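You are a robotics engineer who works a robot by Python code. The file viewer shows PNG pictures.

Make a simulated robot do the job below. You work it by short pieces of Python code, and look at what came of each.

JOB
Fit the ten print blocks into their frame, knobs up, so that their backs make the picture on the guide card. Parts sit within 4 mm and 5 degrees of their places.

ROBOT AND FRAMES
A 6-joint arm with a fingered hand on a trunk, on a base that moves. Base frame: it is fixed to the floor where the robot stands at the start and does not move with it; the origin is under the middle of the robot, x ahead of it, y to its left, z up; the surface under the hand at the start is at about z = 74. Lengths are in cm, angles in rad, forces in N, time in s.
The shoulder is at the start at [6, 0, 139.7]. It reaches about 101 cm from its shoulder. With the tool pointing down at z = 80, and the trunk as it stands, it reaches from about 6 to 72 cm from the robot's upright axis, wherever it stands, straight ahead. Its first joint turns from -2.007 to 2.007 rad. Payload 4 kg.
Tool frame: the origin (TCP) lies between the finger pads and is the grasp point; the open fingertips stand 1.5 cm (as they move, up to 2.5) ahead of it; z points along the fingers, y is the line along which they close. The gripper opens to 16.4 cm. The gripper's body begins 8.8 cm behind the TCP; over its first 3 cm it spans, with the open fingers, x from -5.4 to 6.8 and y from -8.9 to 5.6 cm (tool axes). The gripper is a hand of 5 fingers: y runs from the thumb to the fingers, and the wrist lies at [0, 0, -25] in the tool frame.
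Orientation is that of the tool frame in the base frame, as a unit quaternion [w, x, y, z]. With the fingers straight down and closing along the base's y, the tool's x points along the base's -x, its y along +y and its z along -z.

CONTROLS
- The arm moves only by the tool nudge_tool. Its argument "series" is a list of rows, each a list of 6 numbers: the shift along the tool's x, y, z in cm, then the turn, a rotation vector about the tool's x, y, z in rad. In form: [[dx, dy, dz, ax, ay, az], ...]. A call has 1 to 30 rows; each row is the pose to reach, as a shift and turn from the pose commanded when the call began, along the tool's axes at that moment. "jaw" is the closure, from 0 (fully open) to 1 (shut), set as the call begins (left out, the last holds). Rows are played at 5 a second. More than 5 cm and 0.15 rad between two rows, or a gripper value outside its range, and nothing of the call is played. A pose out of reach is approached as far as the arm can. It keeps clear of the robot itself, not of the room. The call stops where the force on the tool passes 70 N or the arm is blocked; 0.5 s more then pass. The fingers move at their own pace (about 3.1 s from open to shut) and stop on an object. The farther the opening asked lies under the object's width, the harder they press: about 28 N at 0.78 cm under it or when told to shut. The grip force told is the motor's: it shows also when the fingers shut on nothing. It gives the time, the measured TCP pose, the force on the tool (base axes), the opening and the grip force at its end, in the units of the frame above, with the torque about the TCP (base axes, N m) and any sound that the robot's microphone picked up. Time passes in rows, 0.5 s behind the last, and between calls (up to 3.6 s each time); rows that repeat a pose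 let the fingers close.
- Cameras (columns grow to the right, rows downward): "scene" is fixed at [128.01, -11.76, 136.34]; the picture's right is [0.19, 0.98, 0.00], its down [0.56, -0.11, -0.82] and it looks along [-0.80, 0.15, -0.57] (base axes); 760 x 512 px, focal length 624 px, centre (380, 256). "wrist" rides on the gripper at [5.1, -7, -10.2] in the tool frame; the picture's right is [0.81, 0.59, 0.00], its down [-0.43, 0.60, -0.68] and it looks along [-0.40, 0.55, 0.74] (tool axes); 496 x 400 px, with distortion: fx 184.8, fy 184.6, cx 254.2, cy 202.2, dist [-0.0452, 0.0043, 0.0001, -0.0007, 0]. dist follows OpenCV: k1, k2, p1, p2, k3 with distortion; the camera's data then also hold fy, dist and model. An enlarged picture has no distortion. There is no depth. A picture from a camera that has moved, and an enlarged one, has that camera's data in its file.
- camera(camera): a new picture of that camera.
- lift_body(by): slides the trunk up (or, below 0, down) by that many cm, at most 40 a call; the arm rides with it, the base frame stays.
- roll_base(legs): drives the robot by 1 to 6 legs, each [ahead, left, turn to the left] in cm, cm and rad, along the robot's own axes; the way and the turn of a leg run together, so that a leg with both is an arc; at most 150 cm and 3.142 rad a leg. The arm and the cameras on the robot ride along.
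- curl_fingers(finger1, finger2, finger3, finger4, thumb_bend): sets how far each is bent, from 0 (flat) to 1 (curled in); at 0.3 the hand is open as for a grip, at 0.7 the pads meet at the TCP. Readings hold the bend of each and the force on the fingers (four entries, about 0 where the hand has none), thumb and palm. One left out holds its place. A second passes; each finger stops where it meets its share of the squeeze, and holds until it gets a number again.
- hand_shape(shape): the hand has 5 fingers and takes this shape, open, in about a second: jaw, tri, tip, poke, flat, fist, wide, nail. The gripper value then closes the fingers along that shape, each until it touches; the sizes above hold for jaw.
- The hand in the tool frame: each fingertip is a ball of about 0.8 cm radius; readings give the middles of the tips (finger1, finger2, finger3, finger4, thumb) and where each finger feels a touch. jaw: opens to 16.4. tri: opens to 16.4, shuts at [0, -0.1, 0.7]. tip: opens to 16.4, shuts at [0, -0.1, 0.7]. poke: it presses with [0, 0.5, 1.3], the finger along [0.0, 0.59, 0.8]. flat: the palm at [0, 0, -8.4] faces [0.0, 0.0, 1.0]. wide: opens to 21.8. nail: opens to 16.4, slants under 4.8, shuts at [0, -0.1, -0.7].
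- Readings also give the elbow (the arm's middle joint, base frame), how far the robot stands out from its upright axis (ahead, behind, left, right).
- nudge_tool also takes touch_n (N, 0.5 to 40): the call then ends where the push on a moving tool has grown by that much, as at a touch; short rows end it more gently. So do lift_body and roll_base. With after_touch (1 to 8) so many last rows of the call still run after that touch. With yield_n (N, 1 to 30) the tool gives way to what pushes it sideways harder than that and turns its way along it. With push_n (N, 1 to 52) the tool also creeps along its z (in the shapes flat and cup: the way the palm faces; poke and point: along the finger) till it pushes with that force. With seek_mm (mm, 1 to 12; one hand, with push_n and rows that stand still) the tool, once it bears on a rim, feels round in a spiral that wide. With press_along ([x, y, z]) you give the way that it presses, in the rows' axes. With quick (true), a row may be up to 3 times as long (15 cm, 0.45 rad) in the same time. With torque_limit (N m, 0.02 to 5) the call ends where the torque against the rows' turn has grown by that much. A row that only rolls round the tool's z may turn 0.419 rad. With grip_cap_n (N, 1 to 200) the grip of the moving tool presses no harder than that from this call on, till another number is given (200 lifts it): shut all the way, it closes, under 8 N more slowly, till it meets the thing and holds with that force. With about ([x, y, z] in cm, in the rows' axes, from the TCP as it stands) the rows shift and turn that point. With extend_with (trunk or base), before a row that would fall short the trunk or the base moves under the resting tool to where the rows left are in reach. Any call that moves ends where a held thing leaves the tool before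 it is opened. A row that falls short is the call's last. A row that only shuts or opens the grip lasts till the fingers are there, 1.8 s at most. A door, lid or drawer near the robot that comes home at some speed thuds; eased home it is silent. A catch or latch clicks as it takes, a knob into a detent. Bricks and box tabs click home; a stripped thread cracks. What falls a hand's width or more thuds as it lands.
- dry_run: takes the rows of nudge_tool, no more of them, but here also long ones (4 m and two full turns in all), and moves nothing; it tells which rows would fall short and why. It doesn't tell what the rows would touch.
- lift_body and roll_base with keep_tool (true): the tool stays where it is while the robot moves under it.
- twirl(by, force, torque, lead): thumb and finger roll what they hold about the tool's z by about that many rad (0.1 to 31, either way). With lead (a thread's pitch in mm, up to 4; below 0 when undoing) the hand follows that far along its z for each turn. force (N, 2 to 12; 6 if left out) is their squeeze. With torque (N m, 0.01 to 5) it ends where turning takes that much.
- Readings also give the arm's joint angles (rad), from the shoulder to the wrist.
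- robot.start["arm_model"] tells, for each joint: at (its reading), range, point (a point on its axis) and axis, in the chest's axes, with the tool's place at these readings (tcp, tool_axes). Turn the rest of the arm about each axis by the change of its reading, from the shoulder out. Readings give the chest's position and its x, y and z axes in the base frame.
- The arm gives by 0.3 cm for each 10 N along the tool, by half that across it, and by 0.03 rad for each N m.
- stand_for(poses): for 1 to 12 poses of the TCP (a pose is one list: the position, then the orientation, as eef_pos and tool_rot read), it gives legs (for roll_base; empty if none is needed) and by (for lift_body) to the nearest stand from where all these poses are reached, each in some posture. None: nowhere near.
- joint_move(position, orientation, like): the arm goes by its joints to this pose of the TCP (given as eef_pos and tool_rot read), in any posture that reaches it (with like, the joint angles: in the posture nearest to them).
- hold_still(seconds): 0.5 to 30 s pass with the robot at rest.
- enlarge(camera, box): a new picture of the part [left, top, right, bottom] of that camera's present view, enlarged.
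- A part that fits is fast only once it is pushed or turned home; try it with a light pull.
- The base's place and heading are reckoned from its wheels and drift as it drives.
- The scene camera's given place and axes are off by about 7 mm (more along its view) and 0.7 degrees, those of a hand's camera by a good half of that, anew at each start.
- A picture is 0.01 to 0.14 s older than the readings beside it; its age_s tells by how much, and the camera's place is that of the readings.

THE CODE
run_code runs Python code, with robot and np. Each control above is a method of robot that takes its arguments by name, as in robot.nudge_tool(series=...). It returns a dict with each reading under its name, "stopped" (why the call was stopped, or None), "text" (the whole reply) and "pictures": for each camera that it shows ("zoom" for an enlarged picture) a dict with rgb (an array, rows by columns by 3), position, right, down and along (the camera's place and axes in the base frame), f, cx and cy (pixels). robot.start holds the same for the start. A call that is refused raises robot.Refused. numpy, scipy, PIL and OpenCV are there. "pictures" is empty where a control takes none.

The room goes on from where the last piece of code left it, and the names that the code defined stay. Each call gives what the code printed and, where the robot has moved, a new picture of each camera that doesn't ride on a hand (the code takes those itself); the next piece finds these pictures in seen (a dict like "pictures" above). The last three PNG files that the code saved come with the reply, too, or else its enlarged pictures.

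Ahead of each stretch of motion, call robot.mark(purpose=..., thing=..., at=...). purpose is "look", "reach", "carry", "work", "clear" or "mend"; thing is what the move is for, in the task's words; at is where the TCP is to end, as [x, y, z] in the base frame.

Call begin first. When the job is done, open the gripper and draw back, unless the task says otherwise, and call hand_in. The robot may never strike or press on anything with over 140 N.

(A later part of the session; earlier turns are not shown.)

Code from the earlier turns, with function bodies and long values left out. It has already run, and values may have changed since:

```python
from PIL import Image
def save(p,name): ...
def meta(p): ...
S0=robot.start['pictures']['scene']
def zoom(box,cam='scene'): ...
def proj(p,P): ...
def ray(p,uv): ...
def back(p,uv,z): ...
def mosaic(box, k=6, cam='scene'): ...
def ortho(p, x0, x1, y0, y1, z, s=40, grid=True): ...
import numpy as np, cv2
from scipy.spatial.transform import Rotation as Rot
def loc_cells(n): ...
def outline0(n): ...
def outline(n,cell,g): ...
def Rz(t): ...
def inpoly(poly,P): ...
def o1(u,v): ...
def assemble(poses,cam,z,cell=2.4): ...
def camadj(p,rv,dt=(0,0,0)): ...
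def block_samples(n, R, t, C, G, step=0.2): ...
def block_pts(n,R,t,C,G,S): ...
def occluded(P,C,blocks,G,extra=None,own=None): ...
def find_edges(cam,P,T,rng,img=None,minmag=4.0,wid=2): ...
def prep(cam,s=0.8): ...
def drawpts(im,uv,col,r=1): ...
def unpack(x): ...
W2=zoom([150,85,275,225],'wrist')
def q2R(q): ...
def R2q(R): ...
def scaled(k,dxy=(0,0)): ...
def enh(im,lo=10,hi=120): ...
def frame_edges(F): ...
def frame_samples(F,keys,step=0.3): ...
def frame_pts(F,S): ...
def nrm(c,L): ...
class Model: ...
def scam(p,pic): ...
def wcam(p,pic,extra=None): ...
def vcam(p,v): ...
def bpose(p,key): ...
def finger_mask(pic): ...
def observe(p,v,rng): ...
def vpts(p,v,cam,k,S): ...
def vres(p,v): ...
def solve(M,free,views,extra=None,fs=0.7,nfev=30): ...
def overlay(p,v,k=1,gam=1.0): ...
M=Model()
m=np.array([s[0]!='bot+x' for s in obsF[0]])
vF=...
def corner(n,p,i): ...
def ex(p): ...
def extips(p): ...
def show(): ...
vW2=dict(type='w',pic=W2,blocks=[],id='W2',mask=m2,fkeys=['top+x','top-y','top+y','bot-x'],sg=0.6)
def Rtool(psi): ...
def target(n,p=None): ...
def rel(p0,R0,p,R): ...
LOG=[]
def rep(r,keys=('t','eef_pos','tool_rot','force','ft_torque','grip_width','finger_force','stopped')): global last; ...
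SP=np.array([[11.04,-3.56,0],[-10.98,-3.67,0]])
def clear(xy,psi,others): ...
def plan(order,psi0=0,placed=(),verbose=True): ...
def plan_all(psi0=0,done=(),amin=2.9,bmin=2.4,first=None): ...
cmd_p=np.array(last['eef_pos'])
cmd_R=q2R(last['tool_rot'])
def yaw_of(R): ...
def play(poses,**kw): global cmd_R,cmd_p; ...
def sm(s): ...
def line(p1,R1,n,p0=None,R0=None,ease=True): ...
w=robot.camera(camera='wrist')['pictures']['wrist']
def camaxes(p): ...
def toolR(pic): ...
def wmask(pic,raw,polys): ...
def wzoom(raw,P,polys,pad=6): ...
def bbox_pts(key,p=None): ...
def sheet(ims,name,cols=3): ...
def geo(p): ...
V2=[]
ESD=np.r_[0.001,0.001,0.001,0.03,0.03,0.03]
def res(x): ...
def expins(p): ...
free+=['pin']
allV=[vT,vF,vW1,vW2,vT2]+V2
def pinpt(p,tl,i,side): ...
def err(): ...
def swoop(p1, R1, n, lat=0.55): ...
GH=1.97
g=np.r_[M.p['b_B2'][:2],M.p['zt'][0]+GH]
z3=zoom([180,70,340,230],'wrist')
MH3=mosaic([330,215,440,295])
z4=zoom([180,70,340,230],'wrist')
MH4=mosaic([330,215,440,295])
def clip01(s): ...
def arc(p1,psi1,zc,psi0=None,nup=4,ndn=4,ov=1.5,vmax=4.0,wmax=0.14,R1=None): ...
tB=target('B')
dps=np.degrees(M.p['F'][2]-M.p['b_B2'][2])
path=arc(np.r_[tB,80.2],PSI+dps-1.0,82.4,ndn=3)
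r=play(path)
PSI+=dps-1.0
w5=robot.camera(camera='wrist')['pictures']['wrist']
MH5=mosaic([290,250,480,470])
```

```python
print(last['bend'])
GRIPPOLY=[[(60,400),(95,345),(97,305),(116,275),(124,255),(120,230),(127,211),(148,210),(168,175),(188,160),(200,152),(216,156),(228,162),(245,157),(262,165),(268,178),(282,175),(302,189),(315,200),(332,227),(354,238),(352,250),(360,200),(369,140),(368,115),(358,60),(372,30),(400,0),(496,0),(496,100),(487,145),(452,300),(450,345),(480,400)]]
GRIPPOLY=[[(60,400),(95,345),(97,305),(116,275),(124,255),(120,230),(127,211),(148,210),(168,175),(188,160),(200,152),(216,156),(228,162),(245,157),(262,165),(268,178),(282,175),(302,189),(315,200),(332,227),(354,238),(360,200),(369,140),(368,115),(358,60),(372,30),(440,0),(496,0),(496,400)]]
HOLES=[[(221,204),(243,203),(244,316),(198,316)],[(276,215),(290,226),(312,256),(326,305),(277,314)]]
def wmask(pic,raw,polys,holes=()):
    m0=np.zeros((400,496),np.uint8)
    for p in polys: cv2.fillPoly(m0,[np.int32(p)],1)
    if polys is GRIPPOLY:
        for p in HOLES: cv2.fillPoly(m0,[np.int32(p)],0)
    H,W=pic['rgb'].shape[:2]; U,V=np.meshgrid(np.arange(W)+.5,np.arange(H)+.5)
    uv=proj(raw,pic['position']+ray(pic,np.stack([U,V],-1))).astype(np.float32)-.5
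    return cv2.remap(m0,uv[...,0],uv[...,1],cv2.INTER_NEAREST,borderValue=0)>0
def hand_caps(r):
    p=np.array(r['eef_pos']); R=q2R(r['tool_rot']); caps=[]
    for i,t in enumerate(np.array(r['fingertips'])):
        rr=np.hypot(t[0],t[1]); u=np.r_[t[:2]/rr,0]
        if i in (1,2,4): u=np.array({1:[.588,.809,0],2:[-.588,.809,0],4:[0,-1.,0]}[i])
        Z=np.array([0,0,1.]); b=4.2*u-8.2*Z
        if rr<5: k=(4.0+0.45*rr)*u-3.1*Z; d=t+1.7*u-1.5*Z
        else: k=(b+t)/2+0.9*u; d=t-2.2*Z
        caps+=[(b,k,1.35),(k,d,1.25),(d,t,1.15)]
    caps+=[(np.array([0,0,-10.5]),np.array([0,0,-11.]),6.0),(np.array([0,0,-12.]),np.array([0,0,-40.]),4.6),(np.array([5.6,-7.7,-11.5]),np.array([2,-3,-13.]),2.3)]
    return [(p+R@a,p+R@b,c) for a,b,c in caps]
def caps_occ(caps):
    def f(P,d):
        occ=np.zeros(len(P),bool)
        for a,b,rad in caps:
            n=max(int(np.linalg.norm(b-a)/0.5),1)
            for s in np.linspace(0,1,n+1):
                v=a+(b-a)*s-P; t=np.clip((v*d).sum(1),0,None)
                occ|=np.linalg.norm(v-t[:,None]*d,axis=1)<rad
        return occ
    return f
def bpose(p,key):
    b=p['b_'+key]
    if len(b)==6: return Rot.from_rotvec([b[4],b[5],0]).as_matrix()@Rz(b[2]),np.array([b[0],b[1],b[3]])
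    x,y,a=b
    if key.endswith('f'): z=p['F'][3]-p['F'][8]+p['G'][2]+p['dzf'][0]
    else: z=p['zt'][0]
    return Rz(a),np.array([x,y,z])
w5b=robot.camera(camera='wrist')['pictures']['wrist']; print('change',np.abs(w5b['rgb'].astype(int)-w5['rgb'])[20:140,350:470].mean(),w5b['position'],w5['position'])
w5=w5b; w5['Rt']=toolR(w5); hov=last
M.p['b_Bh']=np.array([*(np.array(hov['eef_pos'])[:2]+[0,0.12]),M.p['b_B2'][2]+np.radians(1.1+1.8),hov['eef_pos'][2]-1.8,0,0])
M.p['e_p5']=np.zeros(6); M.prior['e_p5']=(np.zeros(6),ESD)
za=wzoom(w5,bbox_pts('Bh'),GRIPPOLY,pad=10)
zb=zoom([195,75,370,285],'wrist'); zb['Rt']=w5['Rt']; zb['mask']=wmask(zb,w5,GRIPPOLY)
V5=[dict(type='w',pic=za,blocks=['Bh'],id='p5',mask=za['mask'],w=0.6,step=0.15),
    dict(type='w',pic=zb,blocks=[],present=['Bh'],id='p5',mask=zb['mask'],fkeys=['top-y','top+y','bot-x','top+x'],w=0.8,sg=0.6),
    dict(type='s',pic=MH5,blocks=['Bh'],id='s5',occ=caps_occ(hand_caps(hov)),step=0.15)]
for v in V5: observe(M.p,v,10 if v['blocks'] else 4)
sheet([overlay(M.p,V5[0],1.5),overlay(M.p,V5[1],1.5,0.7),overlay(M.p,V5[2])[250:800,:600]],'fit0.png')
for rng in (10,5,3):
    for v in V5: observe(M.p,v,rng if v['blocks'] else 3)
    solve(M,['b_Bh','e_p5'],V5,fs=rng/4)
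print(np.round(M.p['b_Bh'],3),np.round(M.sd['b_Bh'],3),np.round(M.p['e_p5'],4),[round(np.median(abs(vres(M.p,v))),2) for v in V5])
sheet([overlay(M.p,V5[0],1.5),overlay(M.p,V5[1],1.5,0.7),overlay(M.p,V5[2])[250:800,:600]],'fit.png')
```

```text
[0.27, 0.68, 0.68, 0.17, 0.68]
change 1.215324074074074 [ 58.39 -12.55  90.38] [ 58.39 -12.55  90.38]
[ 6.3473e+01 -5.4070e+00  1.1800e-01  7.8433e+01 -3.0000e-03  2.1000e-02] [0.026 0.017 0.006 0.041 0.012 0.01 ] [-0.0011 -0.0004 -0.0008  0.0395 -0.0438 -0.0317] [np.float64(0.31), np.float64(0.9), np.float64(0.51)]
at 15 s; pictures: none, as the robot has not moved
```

View /workdir/runs/start0/fit.png

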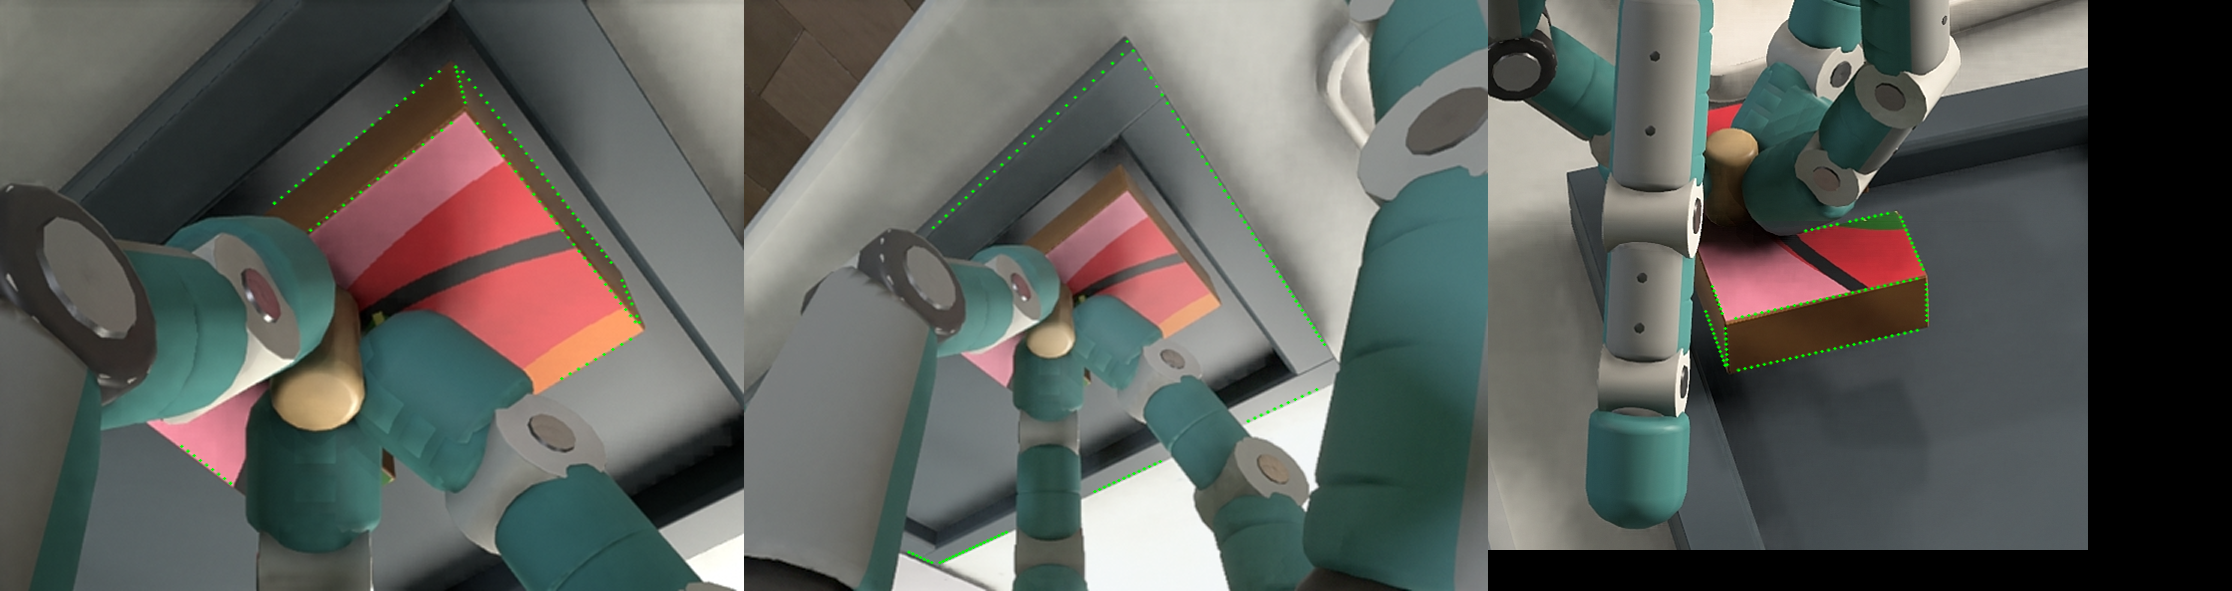

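```python
free+=['b_Bh','e_p5']; allV+=V5
EX=lambda p:np.r_[extips(p),expins(p)]
for it in range(2):
    r=solve(M,free,allV,extra=EX)
    for v in V5: observe(M.p,v,3)
show(); print(np.round(M.p['b_Bh'],3),np.round(M.sd['b_Bh'],3),np.round(M.p['e_p5'],4),np.round(M.p['e_p2'],4),[round(np.median(abs(vres(M.p,v))),2) for v in allV])
print(target('B'))
sheet([overlay(M.p,V5[0],1.5),overlay(M.p,V5[1],1.5,0.7),overlay(M.p,V5[2])[250:800,:600]],'fit2.png')
```

```text
s_rv [ 0.0012 -0.0026 -0.0057] +- [0.0007 0.0008 0.0021]
s_dt [-0.0284  0.4206 -0.5382] +- [0.2016 0.1658 0.1709]
w_rv [ 0.0022 -0.0009  0.0013] +- [0.0018 0.0013 0.0022]
w_dt [-0.5493  0.0786 -0.0091] +- [0.046  0.0539 0.126 ]
G [2.3995 0.0747 1.6094 0.6447] +- [0.0085 0.0066 0.0124 0.0067]
zt [76.0975] +- [0.1327]
F [6.99629e+01 4.76000e-02 1.12500e-01 7.59939e+01 2.47674e+01 1.52003e+01
 2.16137e+01 1.20854e+01 1.07140e+00 6.02000e-01 1.36900e-01] +- [0.0593 0.057  0.0022 0.1376 0.0697 0.0425 0.0729 0.0349 0.0191 0.0429
 0.0205]
tipo [ 0.1516 -0.2173] +- [0.0729 0.1089]
[ 6.3434e+01 -5.3780e+00  1.2600e-01  7.8554e+01 -1.0000e-03  1.3000e-02] [0.05  0.048 0.007 0.14  0.011 0.009] [-0.0006 -0.     -0.0002  0.0118 -0.0195 -0.0167] [ 0.0003 -0.0002  0.0001 -0.0057  0.0005  0.0204] [np.float64(0.26), np.float64(0.18), np.float64(0.25), np.float64(0.09), np.float64(0.19), np.float64(0.3), np.float64(0.32), np.float64(0.38), np.float64(0.23), np.float64(0.1), np.float64(0.2), np.float64(0.31), np.float64(0.44)]
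[63.34875729 -5.52912706]
at 15 s; pictures: none, as the robot has not moved
```

```python
zc_=zoom([262,120,330,200],'wrist'); zc_['Rt']=w5['Rt']; zc_['mask']=wmask(zc_,w5,GRIPPOLY)
vv=dict(type='w',pic=zc_,blocks=['Bh'],id='p5',mask=zc_['mask'],w=0.6,step=0.25); observe(M.p,vv,4)
a=overlay(M.p,vv,2.5); b=overlay(M.p,V5[2],3)[1300:1950,580:1400]
sheet([a,b],'fit.png')
Image.open('fit.png').save('fit3.png')
for v in (V5[0],V5[2],vv):
    k,S,e,nv=v['obs'][0]; rr=vres(M.p,v)/v.get('w',1)
    print([(int(a),int(b),int((m:=(S[:,0]==a)&(S[:,1]==b)).sum()),round(float(np.median(rr[m])),2)) for a,b in sorted(set(map(tuple,S[:,:2])))])
```

```text
[(0, 0, 16, 0.3), (0, 1, 10, -0.09), (0, 6, 9, 0.32), (0, 7, 28, 0.55), (1, 0, 22, 0.07), (1, 7, 28, -0.32), (2, 0, 8, 0.85), (2, 7, 7, 0.89)]
[(0, 0, 6, 0.58), (0, 1, 28, 0.45), (0, 2, 13, -0.29), (0, 3, 12, 0.28), (0, 7, 1, 1.51), (1, 0, 13, -0.56), (1, 1, 28, -0.35), (2, 1, 8, 0.42), (2, 2, 8, -0.06)]
[(0, 0, 10, 0.4), (0, 6, 5, 0.49), (0, 7, 17, 0.83), (1, 0, 13, -0.07), (1, 7, 17, -0.57), (2, 0, 8, 1.11), (2, 7, 8, 1.39)]
at 15 s; pictures: none, as the robot has not moved
```

View /workdir/runs/start0/fit3.png

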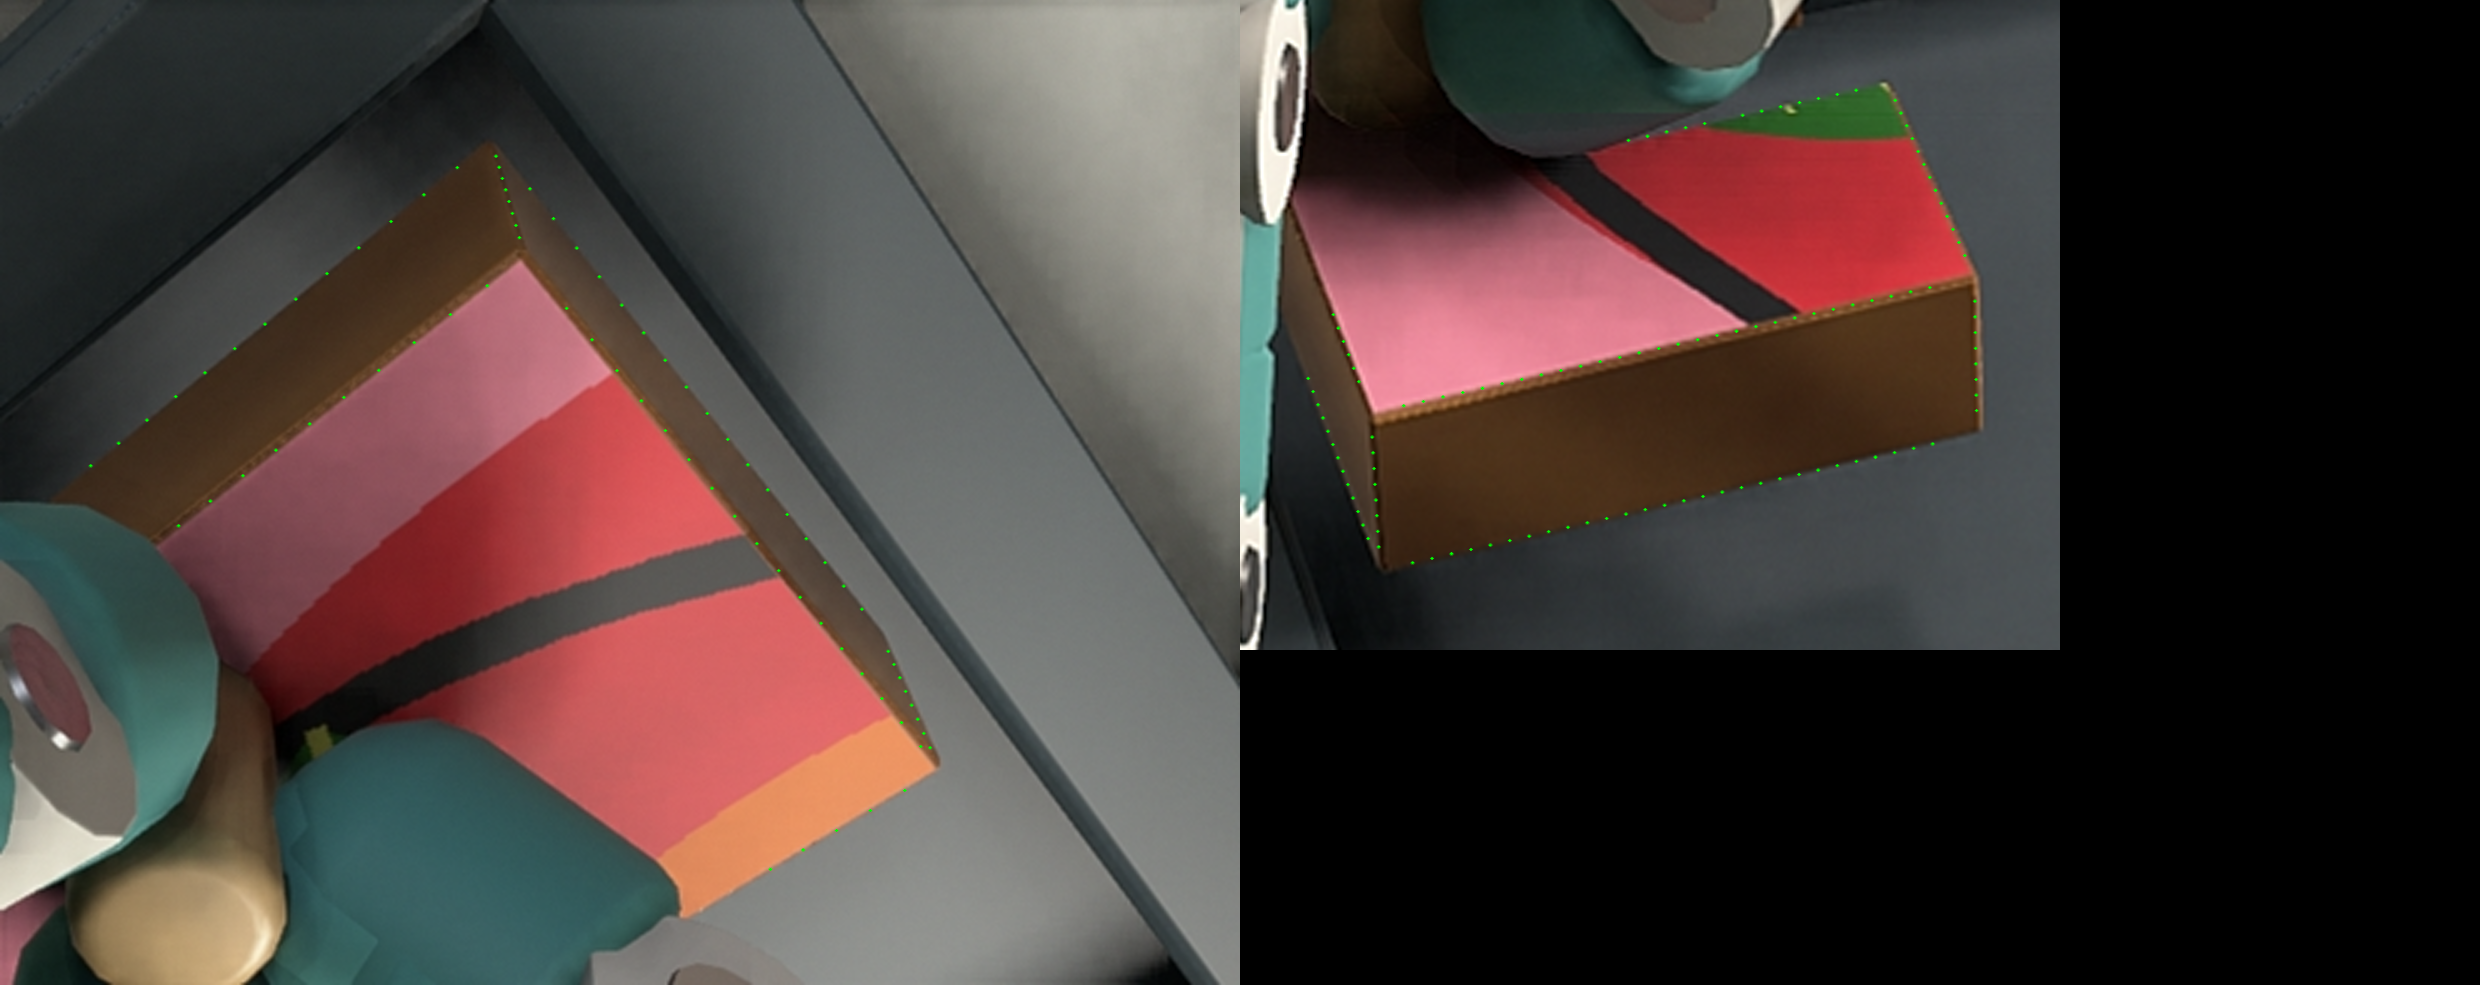

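```python
def geo(p): return dict(zip(('cell','g','h','kr','gs','kh'),list(p['G'])+[2.0]))
def block_pts(n,R,t,C,G,S):
    ol=outline(n,G['cell'],G['g']); os_=outline(n,G['cell'],G['gs']); N=len(ol); Cl=R.T@(C-t)
    k=S[:,0].astype(int); i=S[:,1].astype(int); s=S[:,2]
    P=np.zeros((len(S),3)); T=np.zeros((len(S),3))
    a=np.where((k==0)[:,None],ol[i%N],os_[i%N]); b=np.where((k==0)[:,None],ol[(i+1)%N],os_[(i+1)%N])
    m=k<=1; P[m,:2]=a[m]+(b[m]-a[m])*s[m,None]; P[m,2]=-G['h']*k[m]; T[m,:2]=(b-a)[m]
    m=k==2; P[m,:2]=a[m]; P[m,2]=-G['h']*s[m]; T[m,2]=1
    ph=np.arctan2(Cl[1],Cl[0])
    m=k==3; an=ph+i[m]*np.pi/2; P[m]=np.stack([G['kr']*np.cos(an),G['kr']*np.sin(an),G['kh']*s[m]],1); T[m,2]=1
    m=k==4; an=ph+s[m]; P[m]=np.stack([G['kr']*np.cos(an),G['kr']*np.sin(an),0*an],1); T[m]=np.stack([-np.sin(an),np.cos(an),0*an],1)
    T/=np.linalg.norm(T,axis=1)[:,None]
    return P@R.T+t,T@R.T
_fe=frame_edges
def frame_edges(F):
    E=_fe(F); cx,cy,th,zt,Lo,Wo,Li,Wi,hw,hb,ch=F; a,b,c,d=Lo/2,Wo/2,Li/2,Wi/2; R=Rz(th); t=np.array([cx,cy,zt])
    for k,v in {'bot+y':((-a,b,-hw-hb),(a,b,-hw-hb)),'fl-y':((-c+1,-d,-hw),(c-1,-d,-hw)),'fl+x':((c,-d+1,-hw),(c,d-1,-hw))}.items(): E[k]=(R@np.array(v[0])+t,R@np.array(v[1])+t)
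    return E
def auto_fkeys(F,C):
    L=Rz(F[2]).T@(C-np.r_[F[:2],F[3]]); keys=[]
    for nm,v,o,i in (('-x',-L[0],F[4]/2,F[6]/2),('+x',L[0],F[4]/2,F[6]/2),('-y',-L[1],F[5]/2,F[7]/2),('+y',L[1],F[5]/2,F[7]/2)):
        if v<o-0.3: keys.append('top'+nm)
        elif v>o+1.0: keys.append('bot'+nm)
    return keys
M.p['G']=np.r_[M.p['G'][:4],0.06]; M.prior['G']=(np.array([2.4,0.08,1.6,0.65,0.06]),np.array([0.002,0.03,0.05,0.05,0.03]))
V5[1]['fkeys']=auto_fkeys(M.p['F'],w5['position']); print(V5[1]['fkeys'],auto_fkeys(M.p['F'],w['position']),auto_fkeys(M.p['F'],W2['position']))
V2[4]['fkeys']=auto_fkeys(M.p['F'],w['position']); vW2['fkeys']=auto_fkeys(M.p['F'],W2['position'])
def excon(p): F=p['F']; c=p['G'][0]; return np.array([(F[4]-F[5]-4*c)/0.015,(F[6]-F[7]-4*c)/0.015])
EX=lambda p:np.r_[extips(p),expins(p),excon(p)]
for it in range(2):
    for v in V5+[V2[4],vW2]: observe(M.p,v,4-it)
    r=solve(M,free,allV,extra=EX)
show(); print(np.round(M.p['b_Bh'],3),np.round(M.sd['b_Bh'],3),np.round(M.p['e_p5'],4),np.round(M.p['e_p2'],4),[round(np.median(abs(vres(M.p,v))),2) for v in allV])
print(target('B'),excon(M.p))
for v in (vF,vW2,V2[4],V5[1]):
    k,S,e,nv=v['obs'][-1]; rr=vres(M.p,v)/v.get('w',1); ks=np.array([s[0] for s in S]); print({str(a):round(float(np.median(rr[ks==a])),2) for a in set(ks)})
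sheet([overlay(M.p,V5[1],2,0.6),overlay(M.p,V2[4],2,0.6)],'f4.png')
```

```text
['top+x', 'bot-y', 'top+y'] ['bot-x', 'top+x', 'top-y', 'top+y'] ['bot-x', 'top+x', 'top-y', 'top+y']
s_rv [ 0.001  -0.0025 -0.0045] +- [0.0007 0.0007 0.0022]
s_dt [ 0.164   0.5    -0.4577] +- [0.1388 0.1726 0.1588]
w_rv [ 0.0021 -0.0011  0.0002] +- [0.0018 0.0013 0.0023]
w_dt [-0.5461  0.0532 -0.0053] +- [0.0454 0.0527 0.1259]
G [2.3997 0.0804 1.6001 0.6462 0.0576] +- [0.0019 0.005  0.0117 0.0064 0.0059]
zt [76.067] +- [0.1279]
F [7.00160e+01 6.86000e-02 1.13600e-01 7.59595e+01 2.48235e+01 1.52279e+01
 2.17031e+01 1.21078e+01 1.07480e+00 6.00000e-01 1.45700e-01] +- [0.0604 0.0577 0.0023 0.1304 0.0383 0.0317 0.0333 0.0264 0.0183 0.0433
 0.0173]
tipo [ 0.1729 -0.216 ] +- [0.071  0.1089]
[ 6.3436e+01 -5.3700e+00  1.2600e-01  7.8469e+01  6.0000e-03  1.1000e-02] [0.05  0.049 0.006 0.136 0.009 0.008] [-0.0007  0.0001 -0.0003  0.0094 -0.0281 -0.0214] [ 0.0003 -0.      0.0002 -0.0107  0.0047  0.0199] [np.float64(0.16), np.float64(0.17), np.float64(0.18), np.float64(0.07), np.float64(0.1), np.float64(0.15), np.float64(0.11), np.float64(0.27), np.float64(0.27), np.float64(0.1), np.float64(0.18), np.float64(0.26), np.float64(0.28)]
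[63.40743149 -5.5159097 ] [-0.20856306 -0.23298347]
{'top-x': -0.01, 'top-y': 0.09, 'v++': 0.17, 'seam+x': 0.4, 'ch-y': -0.18, 'fl+y': -0.35, 'top+y': 0.11, 'ch+y': 0.08, 'top+x': -0.67, 'ch-x': 0.04, 'fl-x': -0.65, 'v--': -0.92}
{'top+y': 0.06, 'bot-x': -0.04, 'top+x': -0.27, 'top-y': -1.09}
{'bot-x': 0.11, 'top+x': 0.14, 'top-y': -0.04}
{'top+y': 0.28, 'bot-y': 0.32, 'top+x': -2.37}
at 15 s; pictures: f4.png
```

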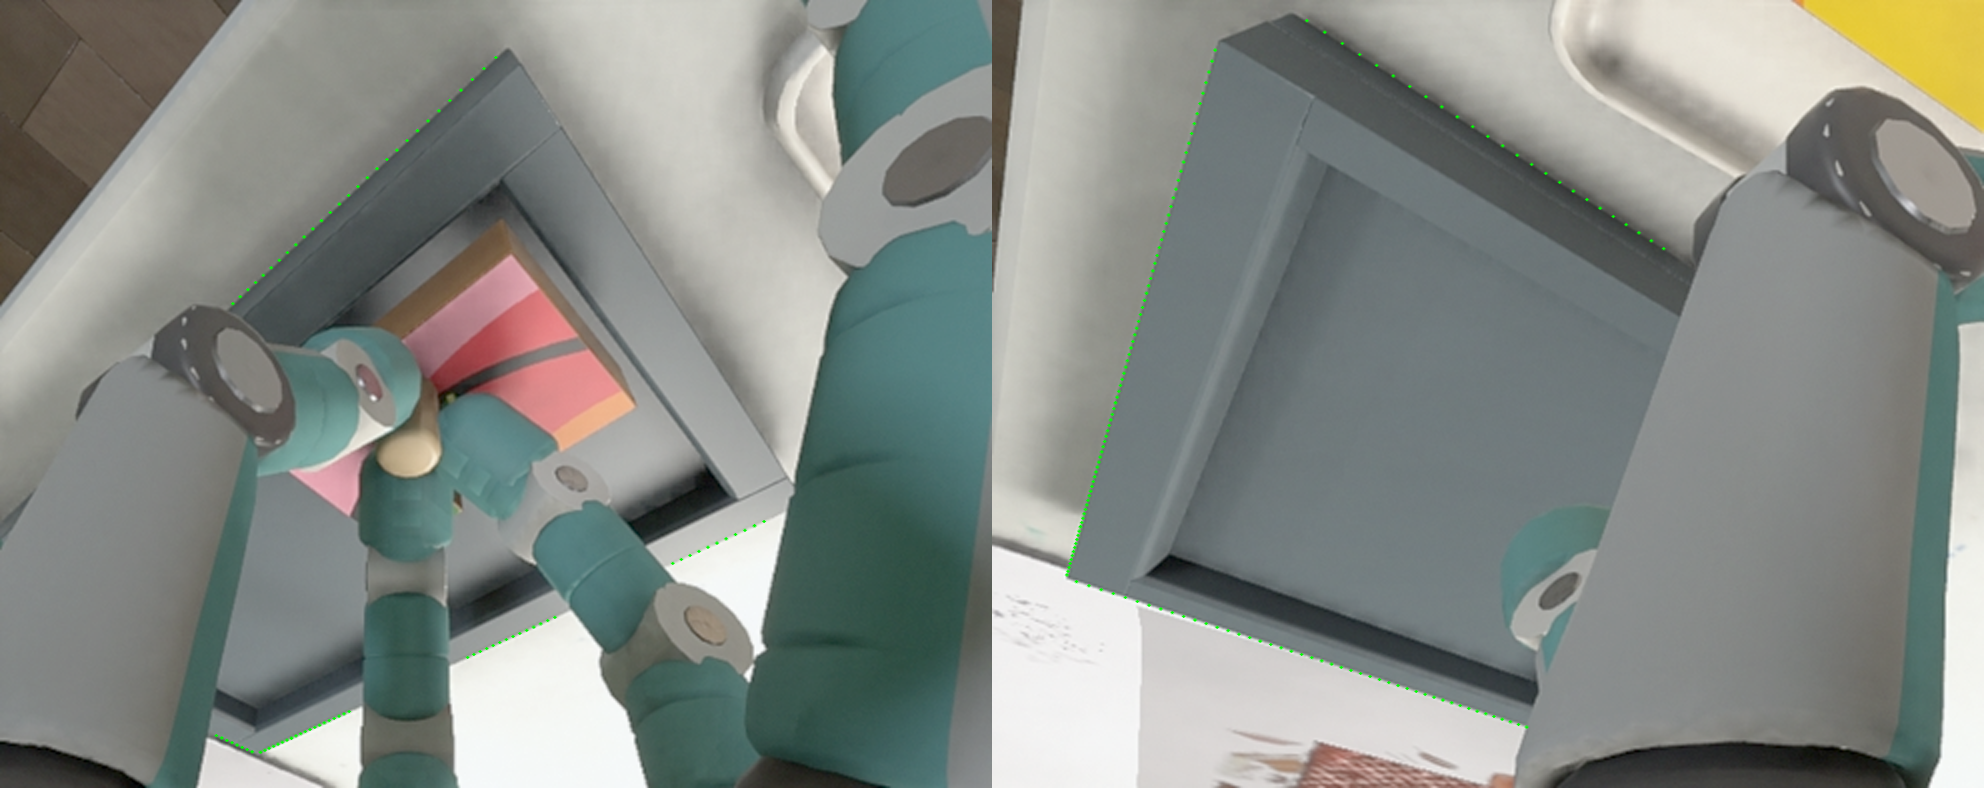

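```python
def auto_fkeys(F,C):
    L=Rz(F[2]).T@(C-np.r_[F[:2],F[3]]); keys=[]
    for nm,v,o,i in (('-x',-L[0],F[4]/2,F[6]/2),('+x',L[0],F[4]/2,F[6]/2),('-y',-L[1],F[5]/2,F[7]/2),('+y',L[1],F[5]/2,F[7]/2)):
        keys.append(('top' if v<o+0.2 else 'bot')+nm)
    return keys
V5[1]['fkeys']=auto_fkeys(M.p['F'],w5['position'])
zd=zoom([195,235,275,295],'wrist'); zd['Rt']=w5['Rt']; zd['mask']=wmask(zd,w5,GRIPPOLY)
vd=dict(type='w',pic=zd,blocks=[],id='p5',mask=zd['mask'],fkeys=['top+x','top+y'],w=0.5,sg=0.8)
for it in range(2):
    for v in V5+[vd]: observe(M.p,v,5-it)
    r=solve(M,free,allV+[vd],extra=EX)
show(); print(np.round(M.p['b_Bh'],3),np.round(M.sd['b_Bh'],3),np.round(M.p['e_p5'],4),np.round(M.p['e_p2'],4),[round(np.median(abs(vres(M.p,v))),2) for v in allV])
print(target('B'),excon(M.p))
for v in (vF,vW2,V2[4],V5[1],vd):
    k,S,e,nv=v['obs'][-1]; rr=vres(M.p,v)/v.get('w',1); ks=np.array([s[0] for s in S]); print({str(a):round(float(np.median(rr[ks==a])),2) for a in set(ks)})
sheet([overlay(M.p,V5[1],2,0.6),overlay(M.p,vd,2,0.6)],'f5.png')
```

```text
s_rv [ 0.0009 -0.0025 -0.0052] +- [0.0006 0.0007 0.0021]
s_dt [ 0.1102  0.4551 -0.4815] +- [0.1258 0.1635 0.1562]
w_rv [ 0.0026 -0.0006  0.0009] +- [0.0017 0.0012 0.0021]
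w_dt [-0.5494  0.0708  0.0012] +- [0.0453 0.0504 0.1256]
G [2.3995 0.0814 1.599  0.6459 0.0588] +- [0.0019 0.005  0.0116 0.0064 0.0058]
zt [76.0712] +- [0.1278]
F [6.99898e+01 5.69000e-02 1.13000e-01 7.59566e+01 2.48176e+01 1.52226e+01
 2.16976e+01 1.21032e+01 1.07150e+00 5.92000e-01 1.45800e-01] +- [0.0512 0.056  0.0022 0.1302 0.0376 0.0311 0.0327 0.0259 0.0183 0.0416
 0.0173]
tipo [ 0.1671 -0.2174] +- [0.0707 0.1089]
[ 6.3440e+01 -5.3810e+00  1.2600e-01  7.8492e+01  6.0000e-03  1.0000e-02] [0.048 0.048 0.006 0.132 0.009 0.008] [-0.0009  0.0001 -0.0004  0.0164 -0.028  -0.0253] [ 0.0003 -0.0001  0.0002 -0.0149  0.0032  0.0243] [np.float64(0.16), np.float64(0.17), np.float64(0.19), np.float64(0.1), np.float64(0.11), np.float64(0.16), np.float64(0.13), np.float64(0.26), np.float64(0.28), np.float64(0.13), np.float64(0.12), np.float64(0.12), np.float64(0.25)]
[63.37816493 -5.52307851] [-0.2021302  -0.24371572]
{'top-x': -0.04, 'top-y': 0.09, 'v++': 0.13, 'seam+x': 0.36, 'ch-y': -0.18, 'fl+y': -0.38, 'top+y': 0.12, 'ch+y': 0.09, 'top+x': -0.6, 'ch-x': 0.03, 'fl-x': -0.76, 'v--': -0.9}
{'top+y': 0.02, 'bot-x': -0.13, 'top+x': -0.18, 'top-y': -1.07}
{'bot-x': 0.08, 'top+x': 0.25, 'top-y': -0.04}
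{'top+y': 0.09, 'bot-y': 0.29, 'bot-x': 0.18, 'top+x': -2.31}
{'top+y': 0.81, 'top+x': -0.64}
at 15 s; pictures: f5.png
```

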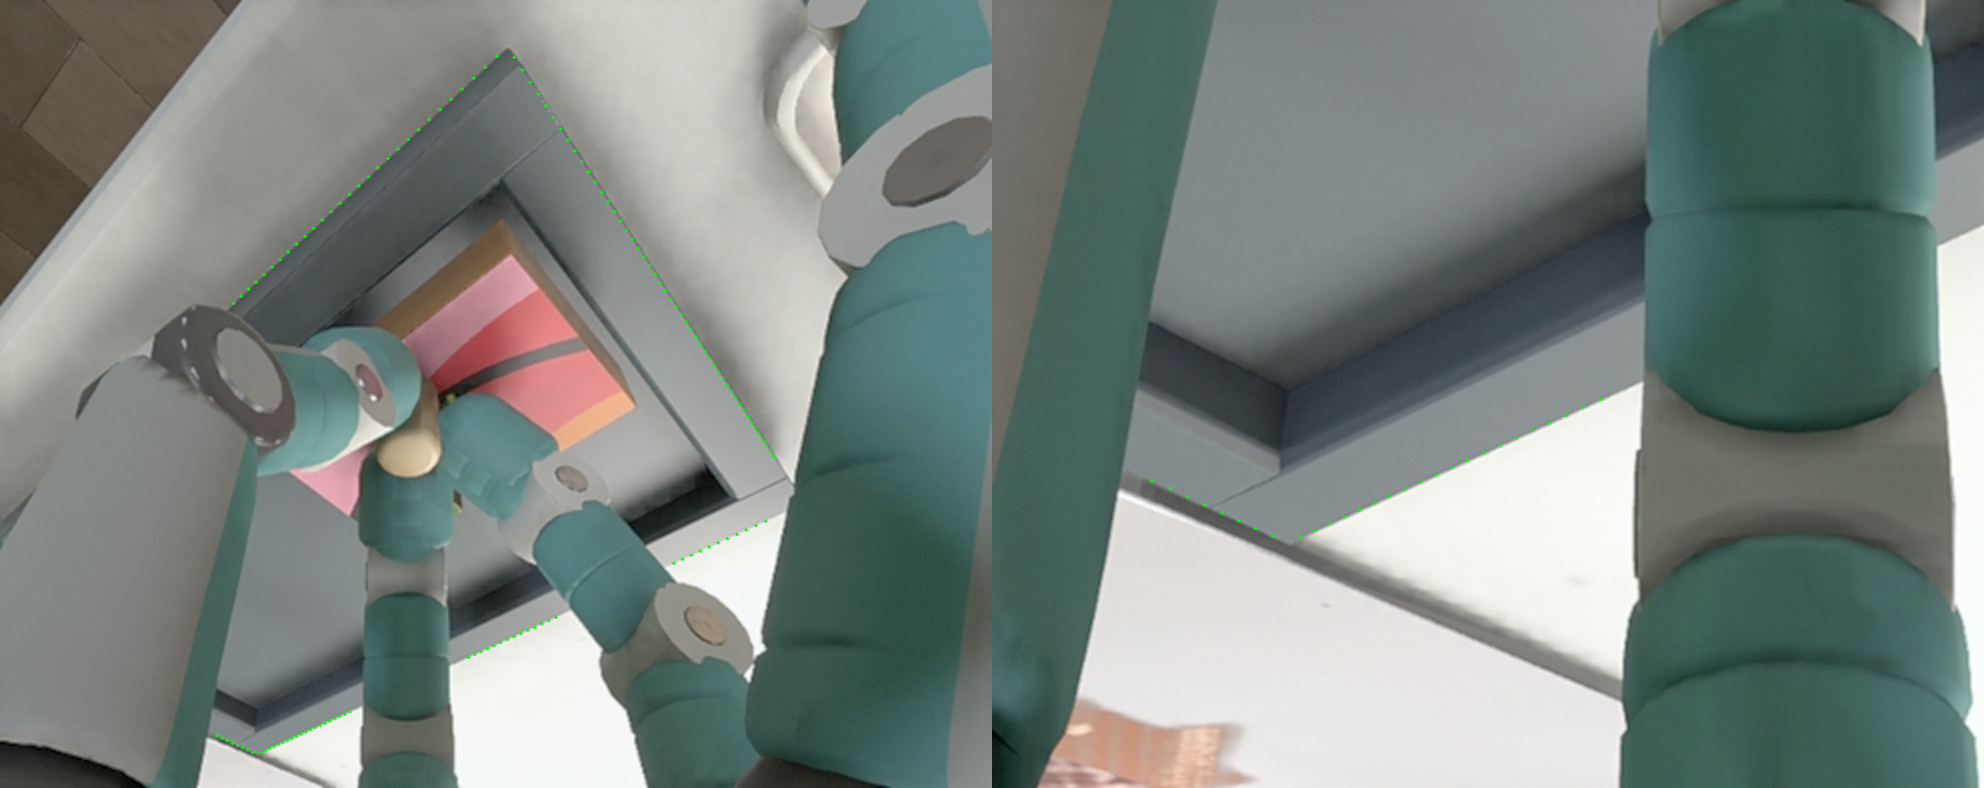

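```python
V5[1]['fkeys'].remove('top+x'); observe(M.p,V5[1],3); allV+=[vd]
M.prior['b_Bh']=(np.r_[M.p['b_Bh'][:4],0,0],np.r_[10,10,10,10,0.012,0.012])
r=solve(M,free,allV,extra=EX); print(np.round(M.p['b_Bh'],3),M.p['F'][:4])
def zfloor(): return M.p['F'][3]-M.p['F'][8]
def precise_R():
    return toolR(robot.camera(camera='wrist')['pictures']['wrist'])
def grasp_rel(key,reading,Rtl):
    Rb,tb=bpose(M.p,key); return Rtl.T@Rb,Rtl.T@(tb-np.array(reading['eef_pos']))
def block_now(gr):
    Rtl=precise_R(); return Rtl@gr[0],np.array(last['eef_pos'])+Rtl@gr[1]
def yaw_b(R): return np.arctan2(R[1,0],R[0,0])
def corrected(gr,xy,th,ztop,tilt=0.0):
    Rb,tb=block_now(gr); D=Rz((th-yaw_b(Rb)+np.pi)%(2*np.pi)-np.pi)
    if tilt:
        n=(D@Rb)[:,2]; D=Rot.from_rotvec(tilt*np.cross(n,[0,0,1])).as_matrix()@D
    pm=np.array(last['eef_pos']); mid=tb-Rb[:,2]*1.2
    pn=np.r_[xy,ztop-1.2]+D@(pm-mid)
    return cmd_p+(pn-pm),D@cmd_R
def report(gr,xy,th):
    Rb,tb=block_now(gr); mid=tb-Rb[:,2]*1.2
    print('   block off by',np.round(mid[:2]-xy,3),'yaw',round((yaw_b(Rb)-th+np.pi)%(2*np.pi)-np.pi,4),'bottom above floor',round(tb[2]-1.6-zfloor(),2),'tilt',np.round(Rb[:2,2],3))
gr=grasp_rel('Bh',hov,w5['Rt']); print(gr[1]); th=M.p['F'][2]
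goal=target('B')+Rz(th)[:2,:2]@np.array([-0.02,-0.02])
report(gr,goal,th)
p,R=corrected(gr,goal,th,M.p['F'][3]+0.2+1.6)
r=play(line(p,R,3)); report(gr,goal,th); print(r['bend'],r['fingertips'])
```

```text
[ 6.3441e+01 -5.3780e+00  1.2600e-01  7.8491e+01  4.0000e-03  7.0000e-03] [6.99892010e+01 5.81160264e-02 1.13029538e-01 7.59573497e+01]
[0.04623917 0.13033156 1.7692489 ]
   block off by [0.072 0.171] yaw 0.0134 bottom above floor 2.0 tilt [ 0.007 -0.004]
t=16.1 | eef_pos=[63.32, -5.75, 79.37] | tool_rot=[-0.001, -0.004, 1.0, -0.001] | force=[-0.6, -1.2, -0.9] | ft_torque=[-0.03, -0.02, 0.0] | grip_width=1.09 | finger_force=14.0 | stopped=None
   err to cmd [-0.04  0.01 -0.1 ] yaw 0.46 sound None
   block off by [-0.099 -0.078] yaw 0.0038 bottom above floor 1.11 tilt [ 0.008 -0.   ]
[0.27, 0.68, 0.68, 0.17, 0.68] [[8.94, -2.86, 0.5], [0.67, 1.03, 0.58], [-0.8, 1.04, 0.59], [-10.0, -3.28, 0.0], [0.02, -0.97, 0.56]]
at 16 s; pictures: scene
```

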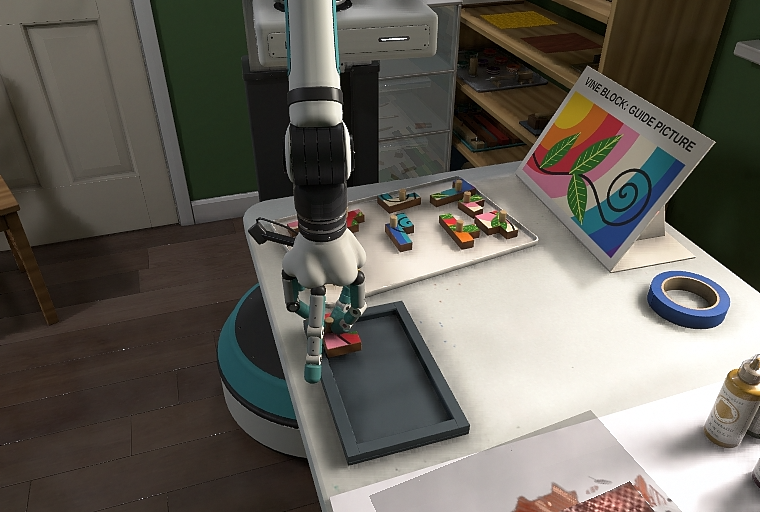

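```python
NV=[0]; PLACED=[]
def scene_patch(P,pad=8):
    uv=proj(scam(M.p,S0),P); l,t=np.floor(uv.min(0)-pad); r,b=np.ceil(uv.max(0)+pad)
    if r-l<=126 and b-t<=85:
        cx,cy=(l+r)/2,(t+b)/2; x0=int(min(max(cx-63,0),634)); y0=int(min(max(cy-42,0),427)); return zoom([x0,y0,x0+126,y0+85])
    return mosaic([int(l),int(t),int(r),int(b)])
def frame_box():
    E=frame_edges(M.p['F']); return np.array([E['top-x'],E['top+x']]).reshape(-1,3)
def wrist_wide(raw,box,polys):
    z=zoom(box,'wrist'); z['Rt']=raw['Rt']; z['mask']=wmask(z,raw,polys); return z
def measure_held(n,guess,rngs=(10,5,3),name='held.png',show_=True):
    NV[0]+=1; key=n+'h%d'%NV[0]; eid='q%d'%NV[0]
    raw=robot.camera(camera='wrist')['pictures']['wrist']; raw['Rt']=toolR(raw)
    Rb,tb=guess; rv=Rot.from_matrix(Rb@Rz(-yaw_b(Rb))).as_rotvec()
    M.p['b_'+key]=np.array([tb[0],tb[1],yaw_b(Rb),tb[2],rv[0],rv[1]])
    M.prior['b_'+key]=(np.r_[M.p['b_'+key][:4],0,0],np.r_[1,1,1,0.3,0.02,0.02])
    M.p['e_'+eid]=np.zeros(6); M.prior['e_'+eid]=(np.zeros(6),ESD)
    pres=[key]+[m+'f' for m in PLACED]; P=bbox_pts(key)
    za=wzoom(raw,P,GRIPPOLY,pad=10); zb=wrist_wide(raw,[130,40,380,290],GRIPPOLY); zs=scene_patch(P)
    V=[dict(type='w',pic=za,blocks=[key],present=pres,id=eid,mask=za['mask'],w=0.6,step=0.15),
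       dict(type='w',pic=zb,blocks=[m+'f' for m in PLACED],present=pres,id=eid,mask=zb['mask'],fkeys=auto_fkeys(M.p['F'],raw['position']),w=1.0,sg=0.6,step=0.3),
       dict(type='s',pic=zs,blocks=[key],present=pres,id='s'+eid,occ=caps_occ(hand_caps(last)),step=0.15)]
    for rng in rngs:
        for v in V: observe(M.p,v,rng if key in v['blocks'] else 2.5)
        solve(M,['b_'+key,'e_'+eid],V,fs=max(rng/4,0.6))
    print('   held',key,np.round(M.p['b_'+key],3),'sd',np.round(M.sd['b_'+key],3),'e',np.round(M.p['e_'+eid],3),[(len(x:=vres(M.p,v)),round(float(np.median(abs(x))),2) if len(x) else 0) for v in V])
    if show_: sheet([overlay(M.p,V[0],1.3),overlay(M.p,V[1],1.3,0.7),overlay(M.p,V[2])],name)
    return key,V,grasp_rel(key,last,raw['Rt'])
HELD=[]
key,V,gr2=measure_held('B',block_now(gr)); HELD.append((key,V)); print(gr[1],gr2[1]); report(gr2,goal,th)
```

```text
held Bh1 [ 6.3344e+01 -5.6160e+00  1.1600e-01  7.7725e+01  2.0000e-03  7.0000e-03] sd [0.025 0.015 0.005 0.03  0.008 0.007] e [ 0.001  0.     0.    -0.014  0.032  0.007] [(127, 0.23), (122, 0.69), (121, 0.16)]
[0.04623917 0.13033156 1.7692489 ] [-0.02606108  0.13650477  1.64472509]
   block off by [-0.025 -0.07 ] yaw 0.0028 bottom above floor 1.24 tilt [ 0.007 -0.002]
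at 16 s; pictures: none, as the robot has not moved
```

```python
ESD=np.r_[0.002,0.002,0.002,0.06,0.06,0.06]
for k in M.prior:
    if k.startswith('e_'): M.prior[k]=(np.zeros(6),ESD)
V[1]['fkeys'].remove('top+x')
for it in range(2):
    for v in V: observe(M.p,v,3)
    solve(M,['b_'+key,'e_q1'],V)
print(np.round(M.p['b_'+key],3),np.round(M.p['e_q1'],3),[round(np.median(abs(vres(M.p,v))),2) for v in V])
sheet([overlay(M.p,V[0],1.3),overlay(M.p,V[1],1.3,0.7),overlay(M.p,V[2])],'h1.png')
print(goal,th)
```

```text
[ 6.3331e+01 -5.6070e+00  1.1300e-01  7.7719e+01  3.0000e-03  8.0000e-03] [ 0.001  0.     0.001 -0.022  0.052 -0.004] [np.float64(0.09), np.float64(0.4), np.float64(0.16)]
[63.36028896 -5.54430454] 0.11302953835229892
at 16 s; pictures: none, as the robot has not moved
```

View /workdir/runs/start0/h1.png

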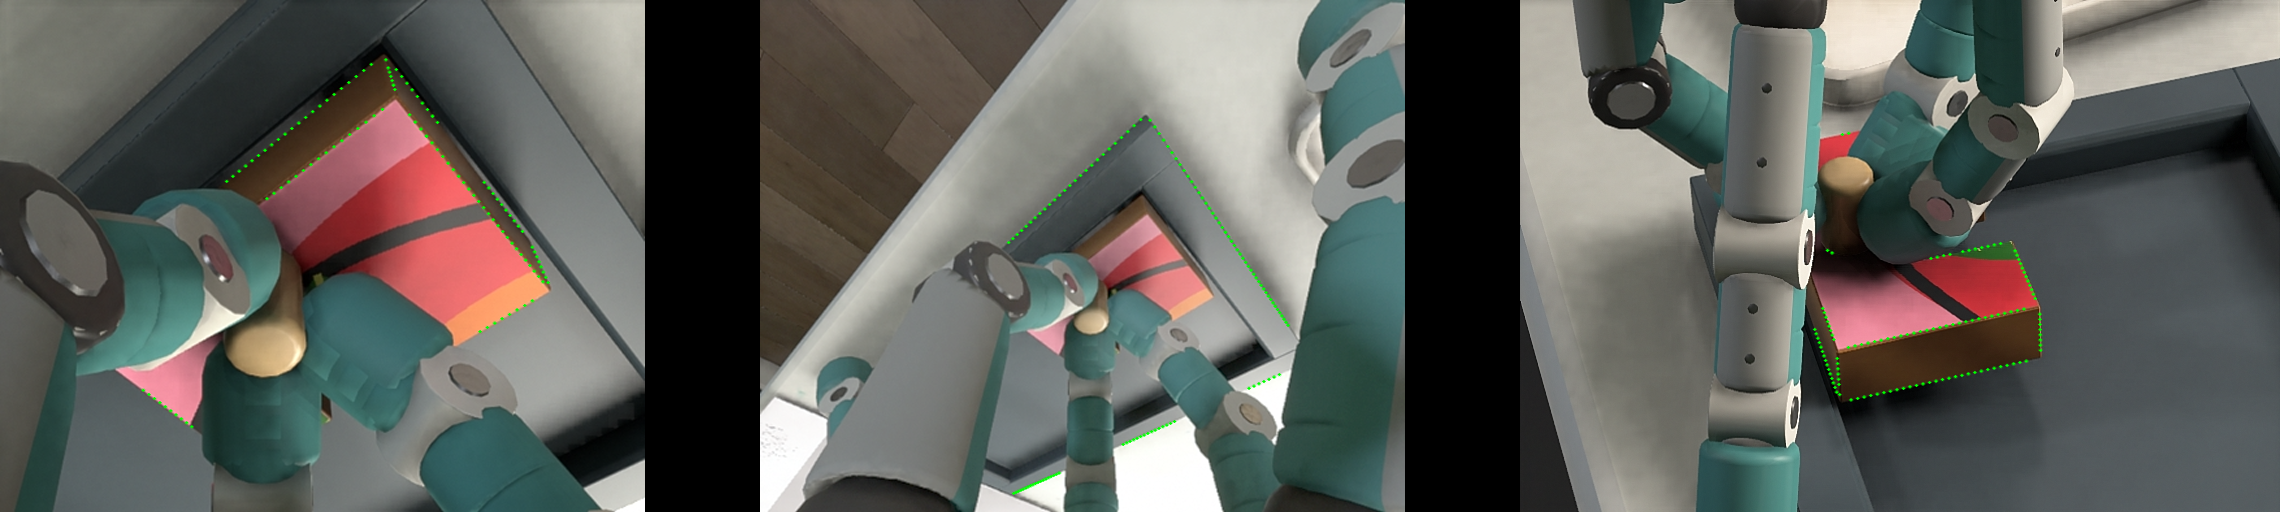

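```python
def insert(key,goal,th,gain=0.8,extra=0.05,touch=3.0,tiltgain=0.0):
    Rb,tb=bpose(M.p,key); mid=tb-Rb[:,2]*1.2
    dth=(th-yaw_b(Rb)+np.pi)%(2*np.pi)-np.pi; D=Rz(dth)
    if tiltgain: D=Rot.from_rotvec(tiltgain*np.cross(Rb[:,2],[0,0,1])).as_matrix()@D
    pm=np.array(last['eef_pos']); d=np.r_[gain*(goal-mid[:2]),0]+D@(pm-mid)-(pm-mid)
    dz=tb[2]-1.6-zfloor()+extra; R1=D@cmd_R; p0=cmd_p.copy(); n=max(int(np.ceil(dz/0.4)),3)
    print('   correction',np.round(d,3),round(dth,4),'down',round(dz,2))
    fr=np.r_[0.08,np.linspace(0.08,1,n+1)[1:]]
    return play([(p0+d-np.array([0,0,dz*f]),R1) for f in fr],touch_n=touch)
r=insert(key,goal,th); print(r['finger forces'],r['bend'])
gr2=grasp_rel(key,LOG[-2],V[0]['pic']['Rt'])
key,V,gr3=measure_held('B',block_now(gr2),name='h2.png'); HELD.append((key,V)); report(gr3,goal,th)
```

```text
correction [0.032 0.047 0.   ] -0.0 down 1.28
t=17.4 | eef_pos=[63.3, -5.73, 78.19] | tool_rot=[-0.001, -0.004, 1.0, -0.001] | force=[0.3, 0.1, 0.3] | ft_torque=[0.01, 0.01, 0.01] | grip_width=1.09 | finger_force=13.9 | stopped=None
   err to cmd [-0.09 -0.02  0.01] yaw 0.46 sound None
[0.0, 7.3, 8.2, 0.0, 12.0, 0.0] [0.27, 0.68, 0.68, 0.17, 0.68]
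   held Bh2 [ 6.3290e+01 -5.5100e+00  1.0600e-01  7.6422e+01  1.0000e-03 -1.0000e-03] sd [0.029 0.019 0.006 0.035 0.009 0.008] e [-0.    -0.001 -0.001  0.088  0.018 -0.033] [(82, 0.26), (114, 0.17), (117, 0.32)]
   block off by [-0.069  0.036] yaw -0.007 bottom above floor -0.06 tilt [-0.001 -0.001]
at 17 s; pictures: scene
```

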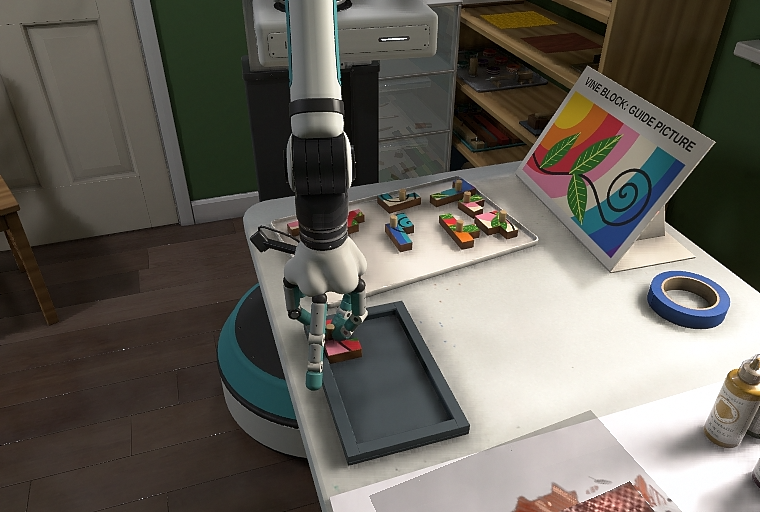

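```python
def clear(xy,psi,others,fs=(1.02,0.9,0.78)):
    if not len(others): return 99,99
    R=Rtool(psi); O=np.array(others)
    a=min(np.linalg.norm(O-(xy+(R@s*f)[:2]),axis=1).min() for s in SP for f in fs)
    b=min(np.linalg.norm(O-(xy+(R@(np.array([np.cos(t),np.sin(t),0])*2.1))[:2]),axis=1).min() for t in np.radians([54,126,270]))
    return a,b
for am in (2.9,2.5):
    print(am,plan_all(psi0=0.5,done=('B',),amin=am))
print(plan_all(psi0=0.5,done=('B',),amin=2.5,first='J'))
```

```text
2.9 (np.float64(3281.7822393018396), [('D', 0, -10), ('I', -15, -22), ('A', -25, 57), ('G', 55, -48), ('H', -50, -65), ('C', -70, -171), ('F', -175, -7), ('E', -25, 62), ('J', 75, -108)])
2.5 (np.float64(3231.452066091797), [('G', 0, -103), ('A', -105, -23), ('E', -25, 62), ('J', 75, -108), ('F', -110, 58), ('D', 55, 45), ('C', 45, -56), ('I', -55, -62), ('H', -55, -70)])
None
at 17 s; pictures: none, as the robot has not moved
```

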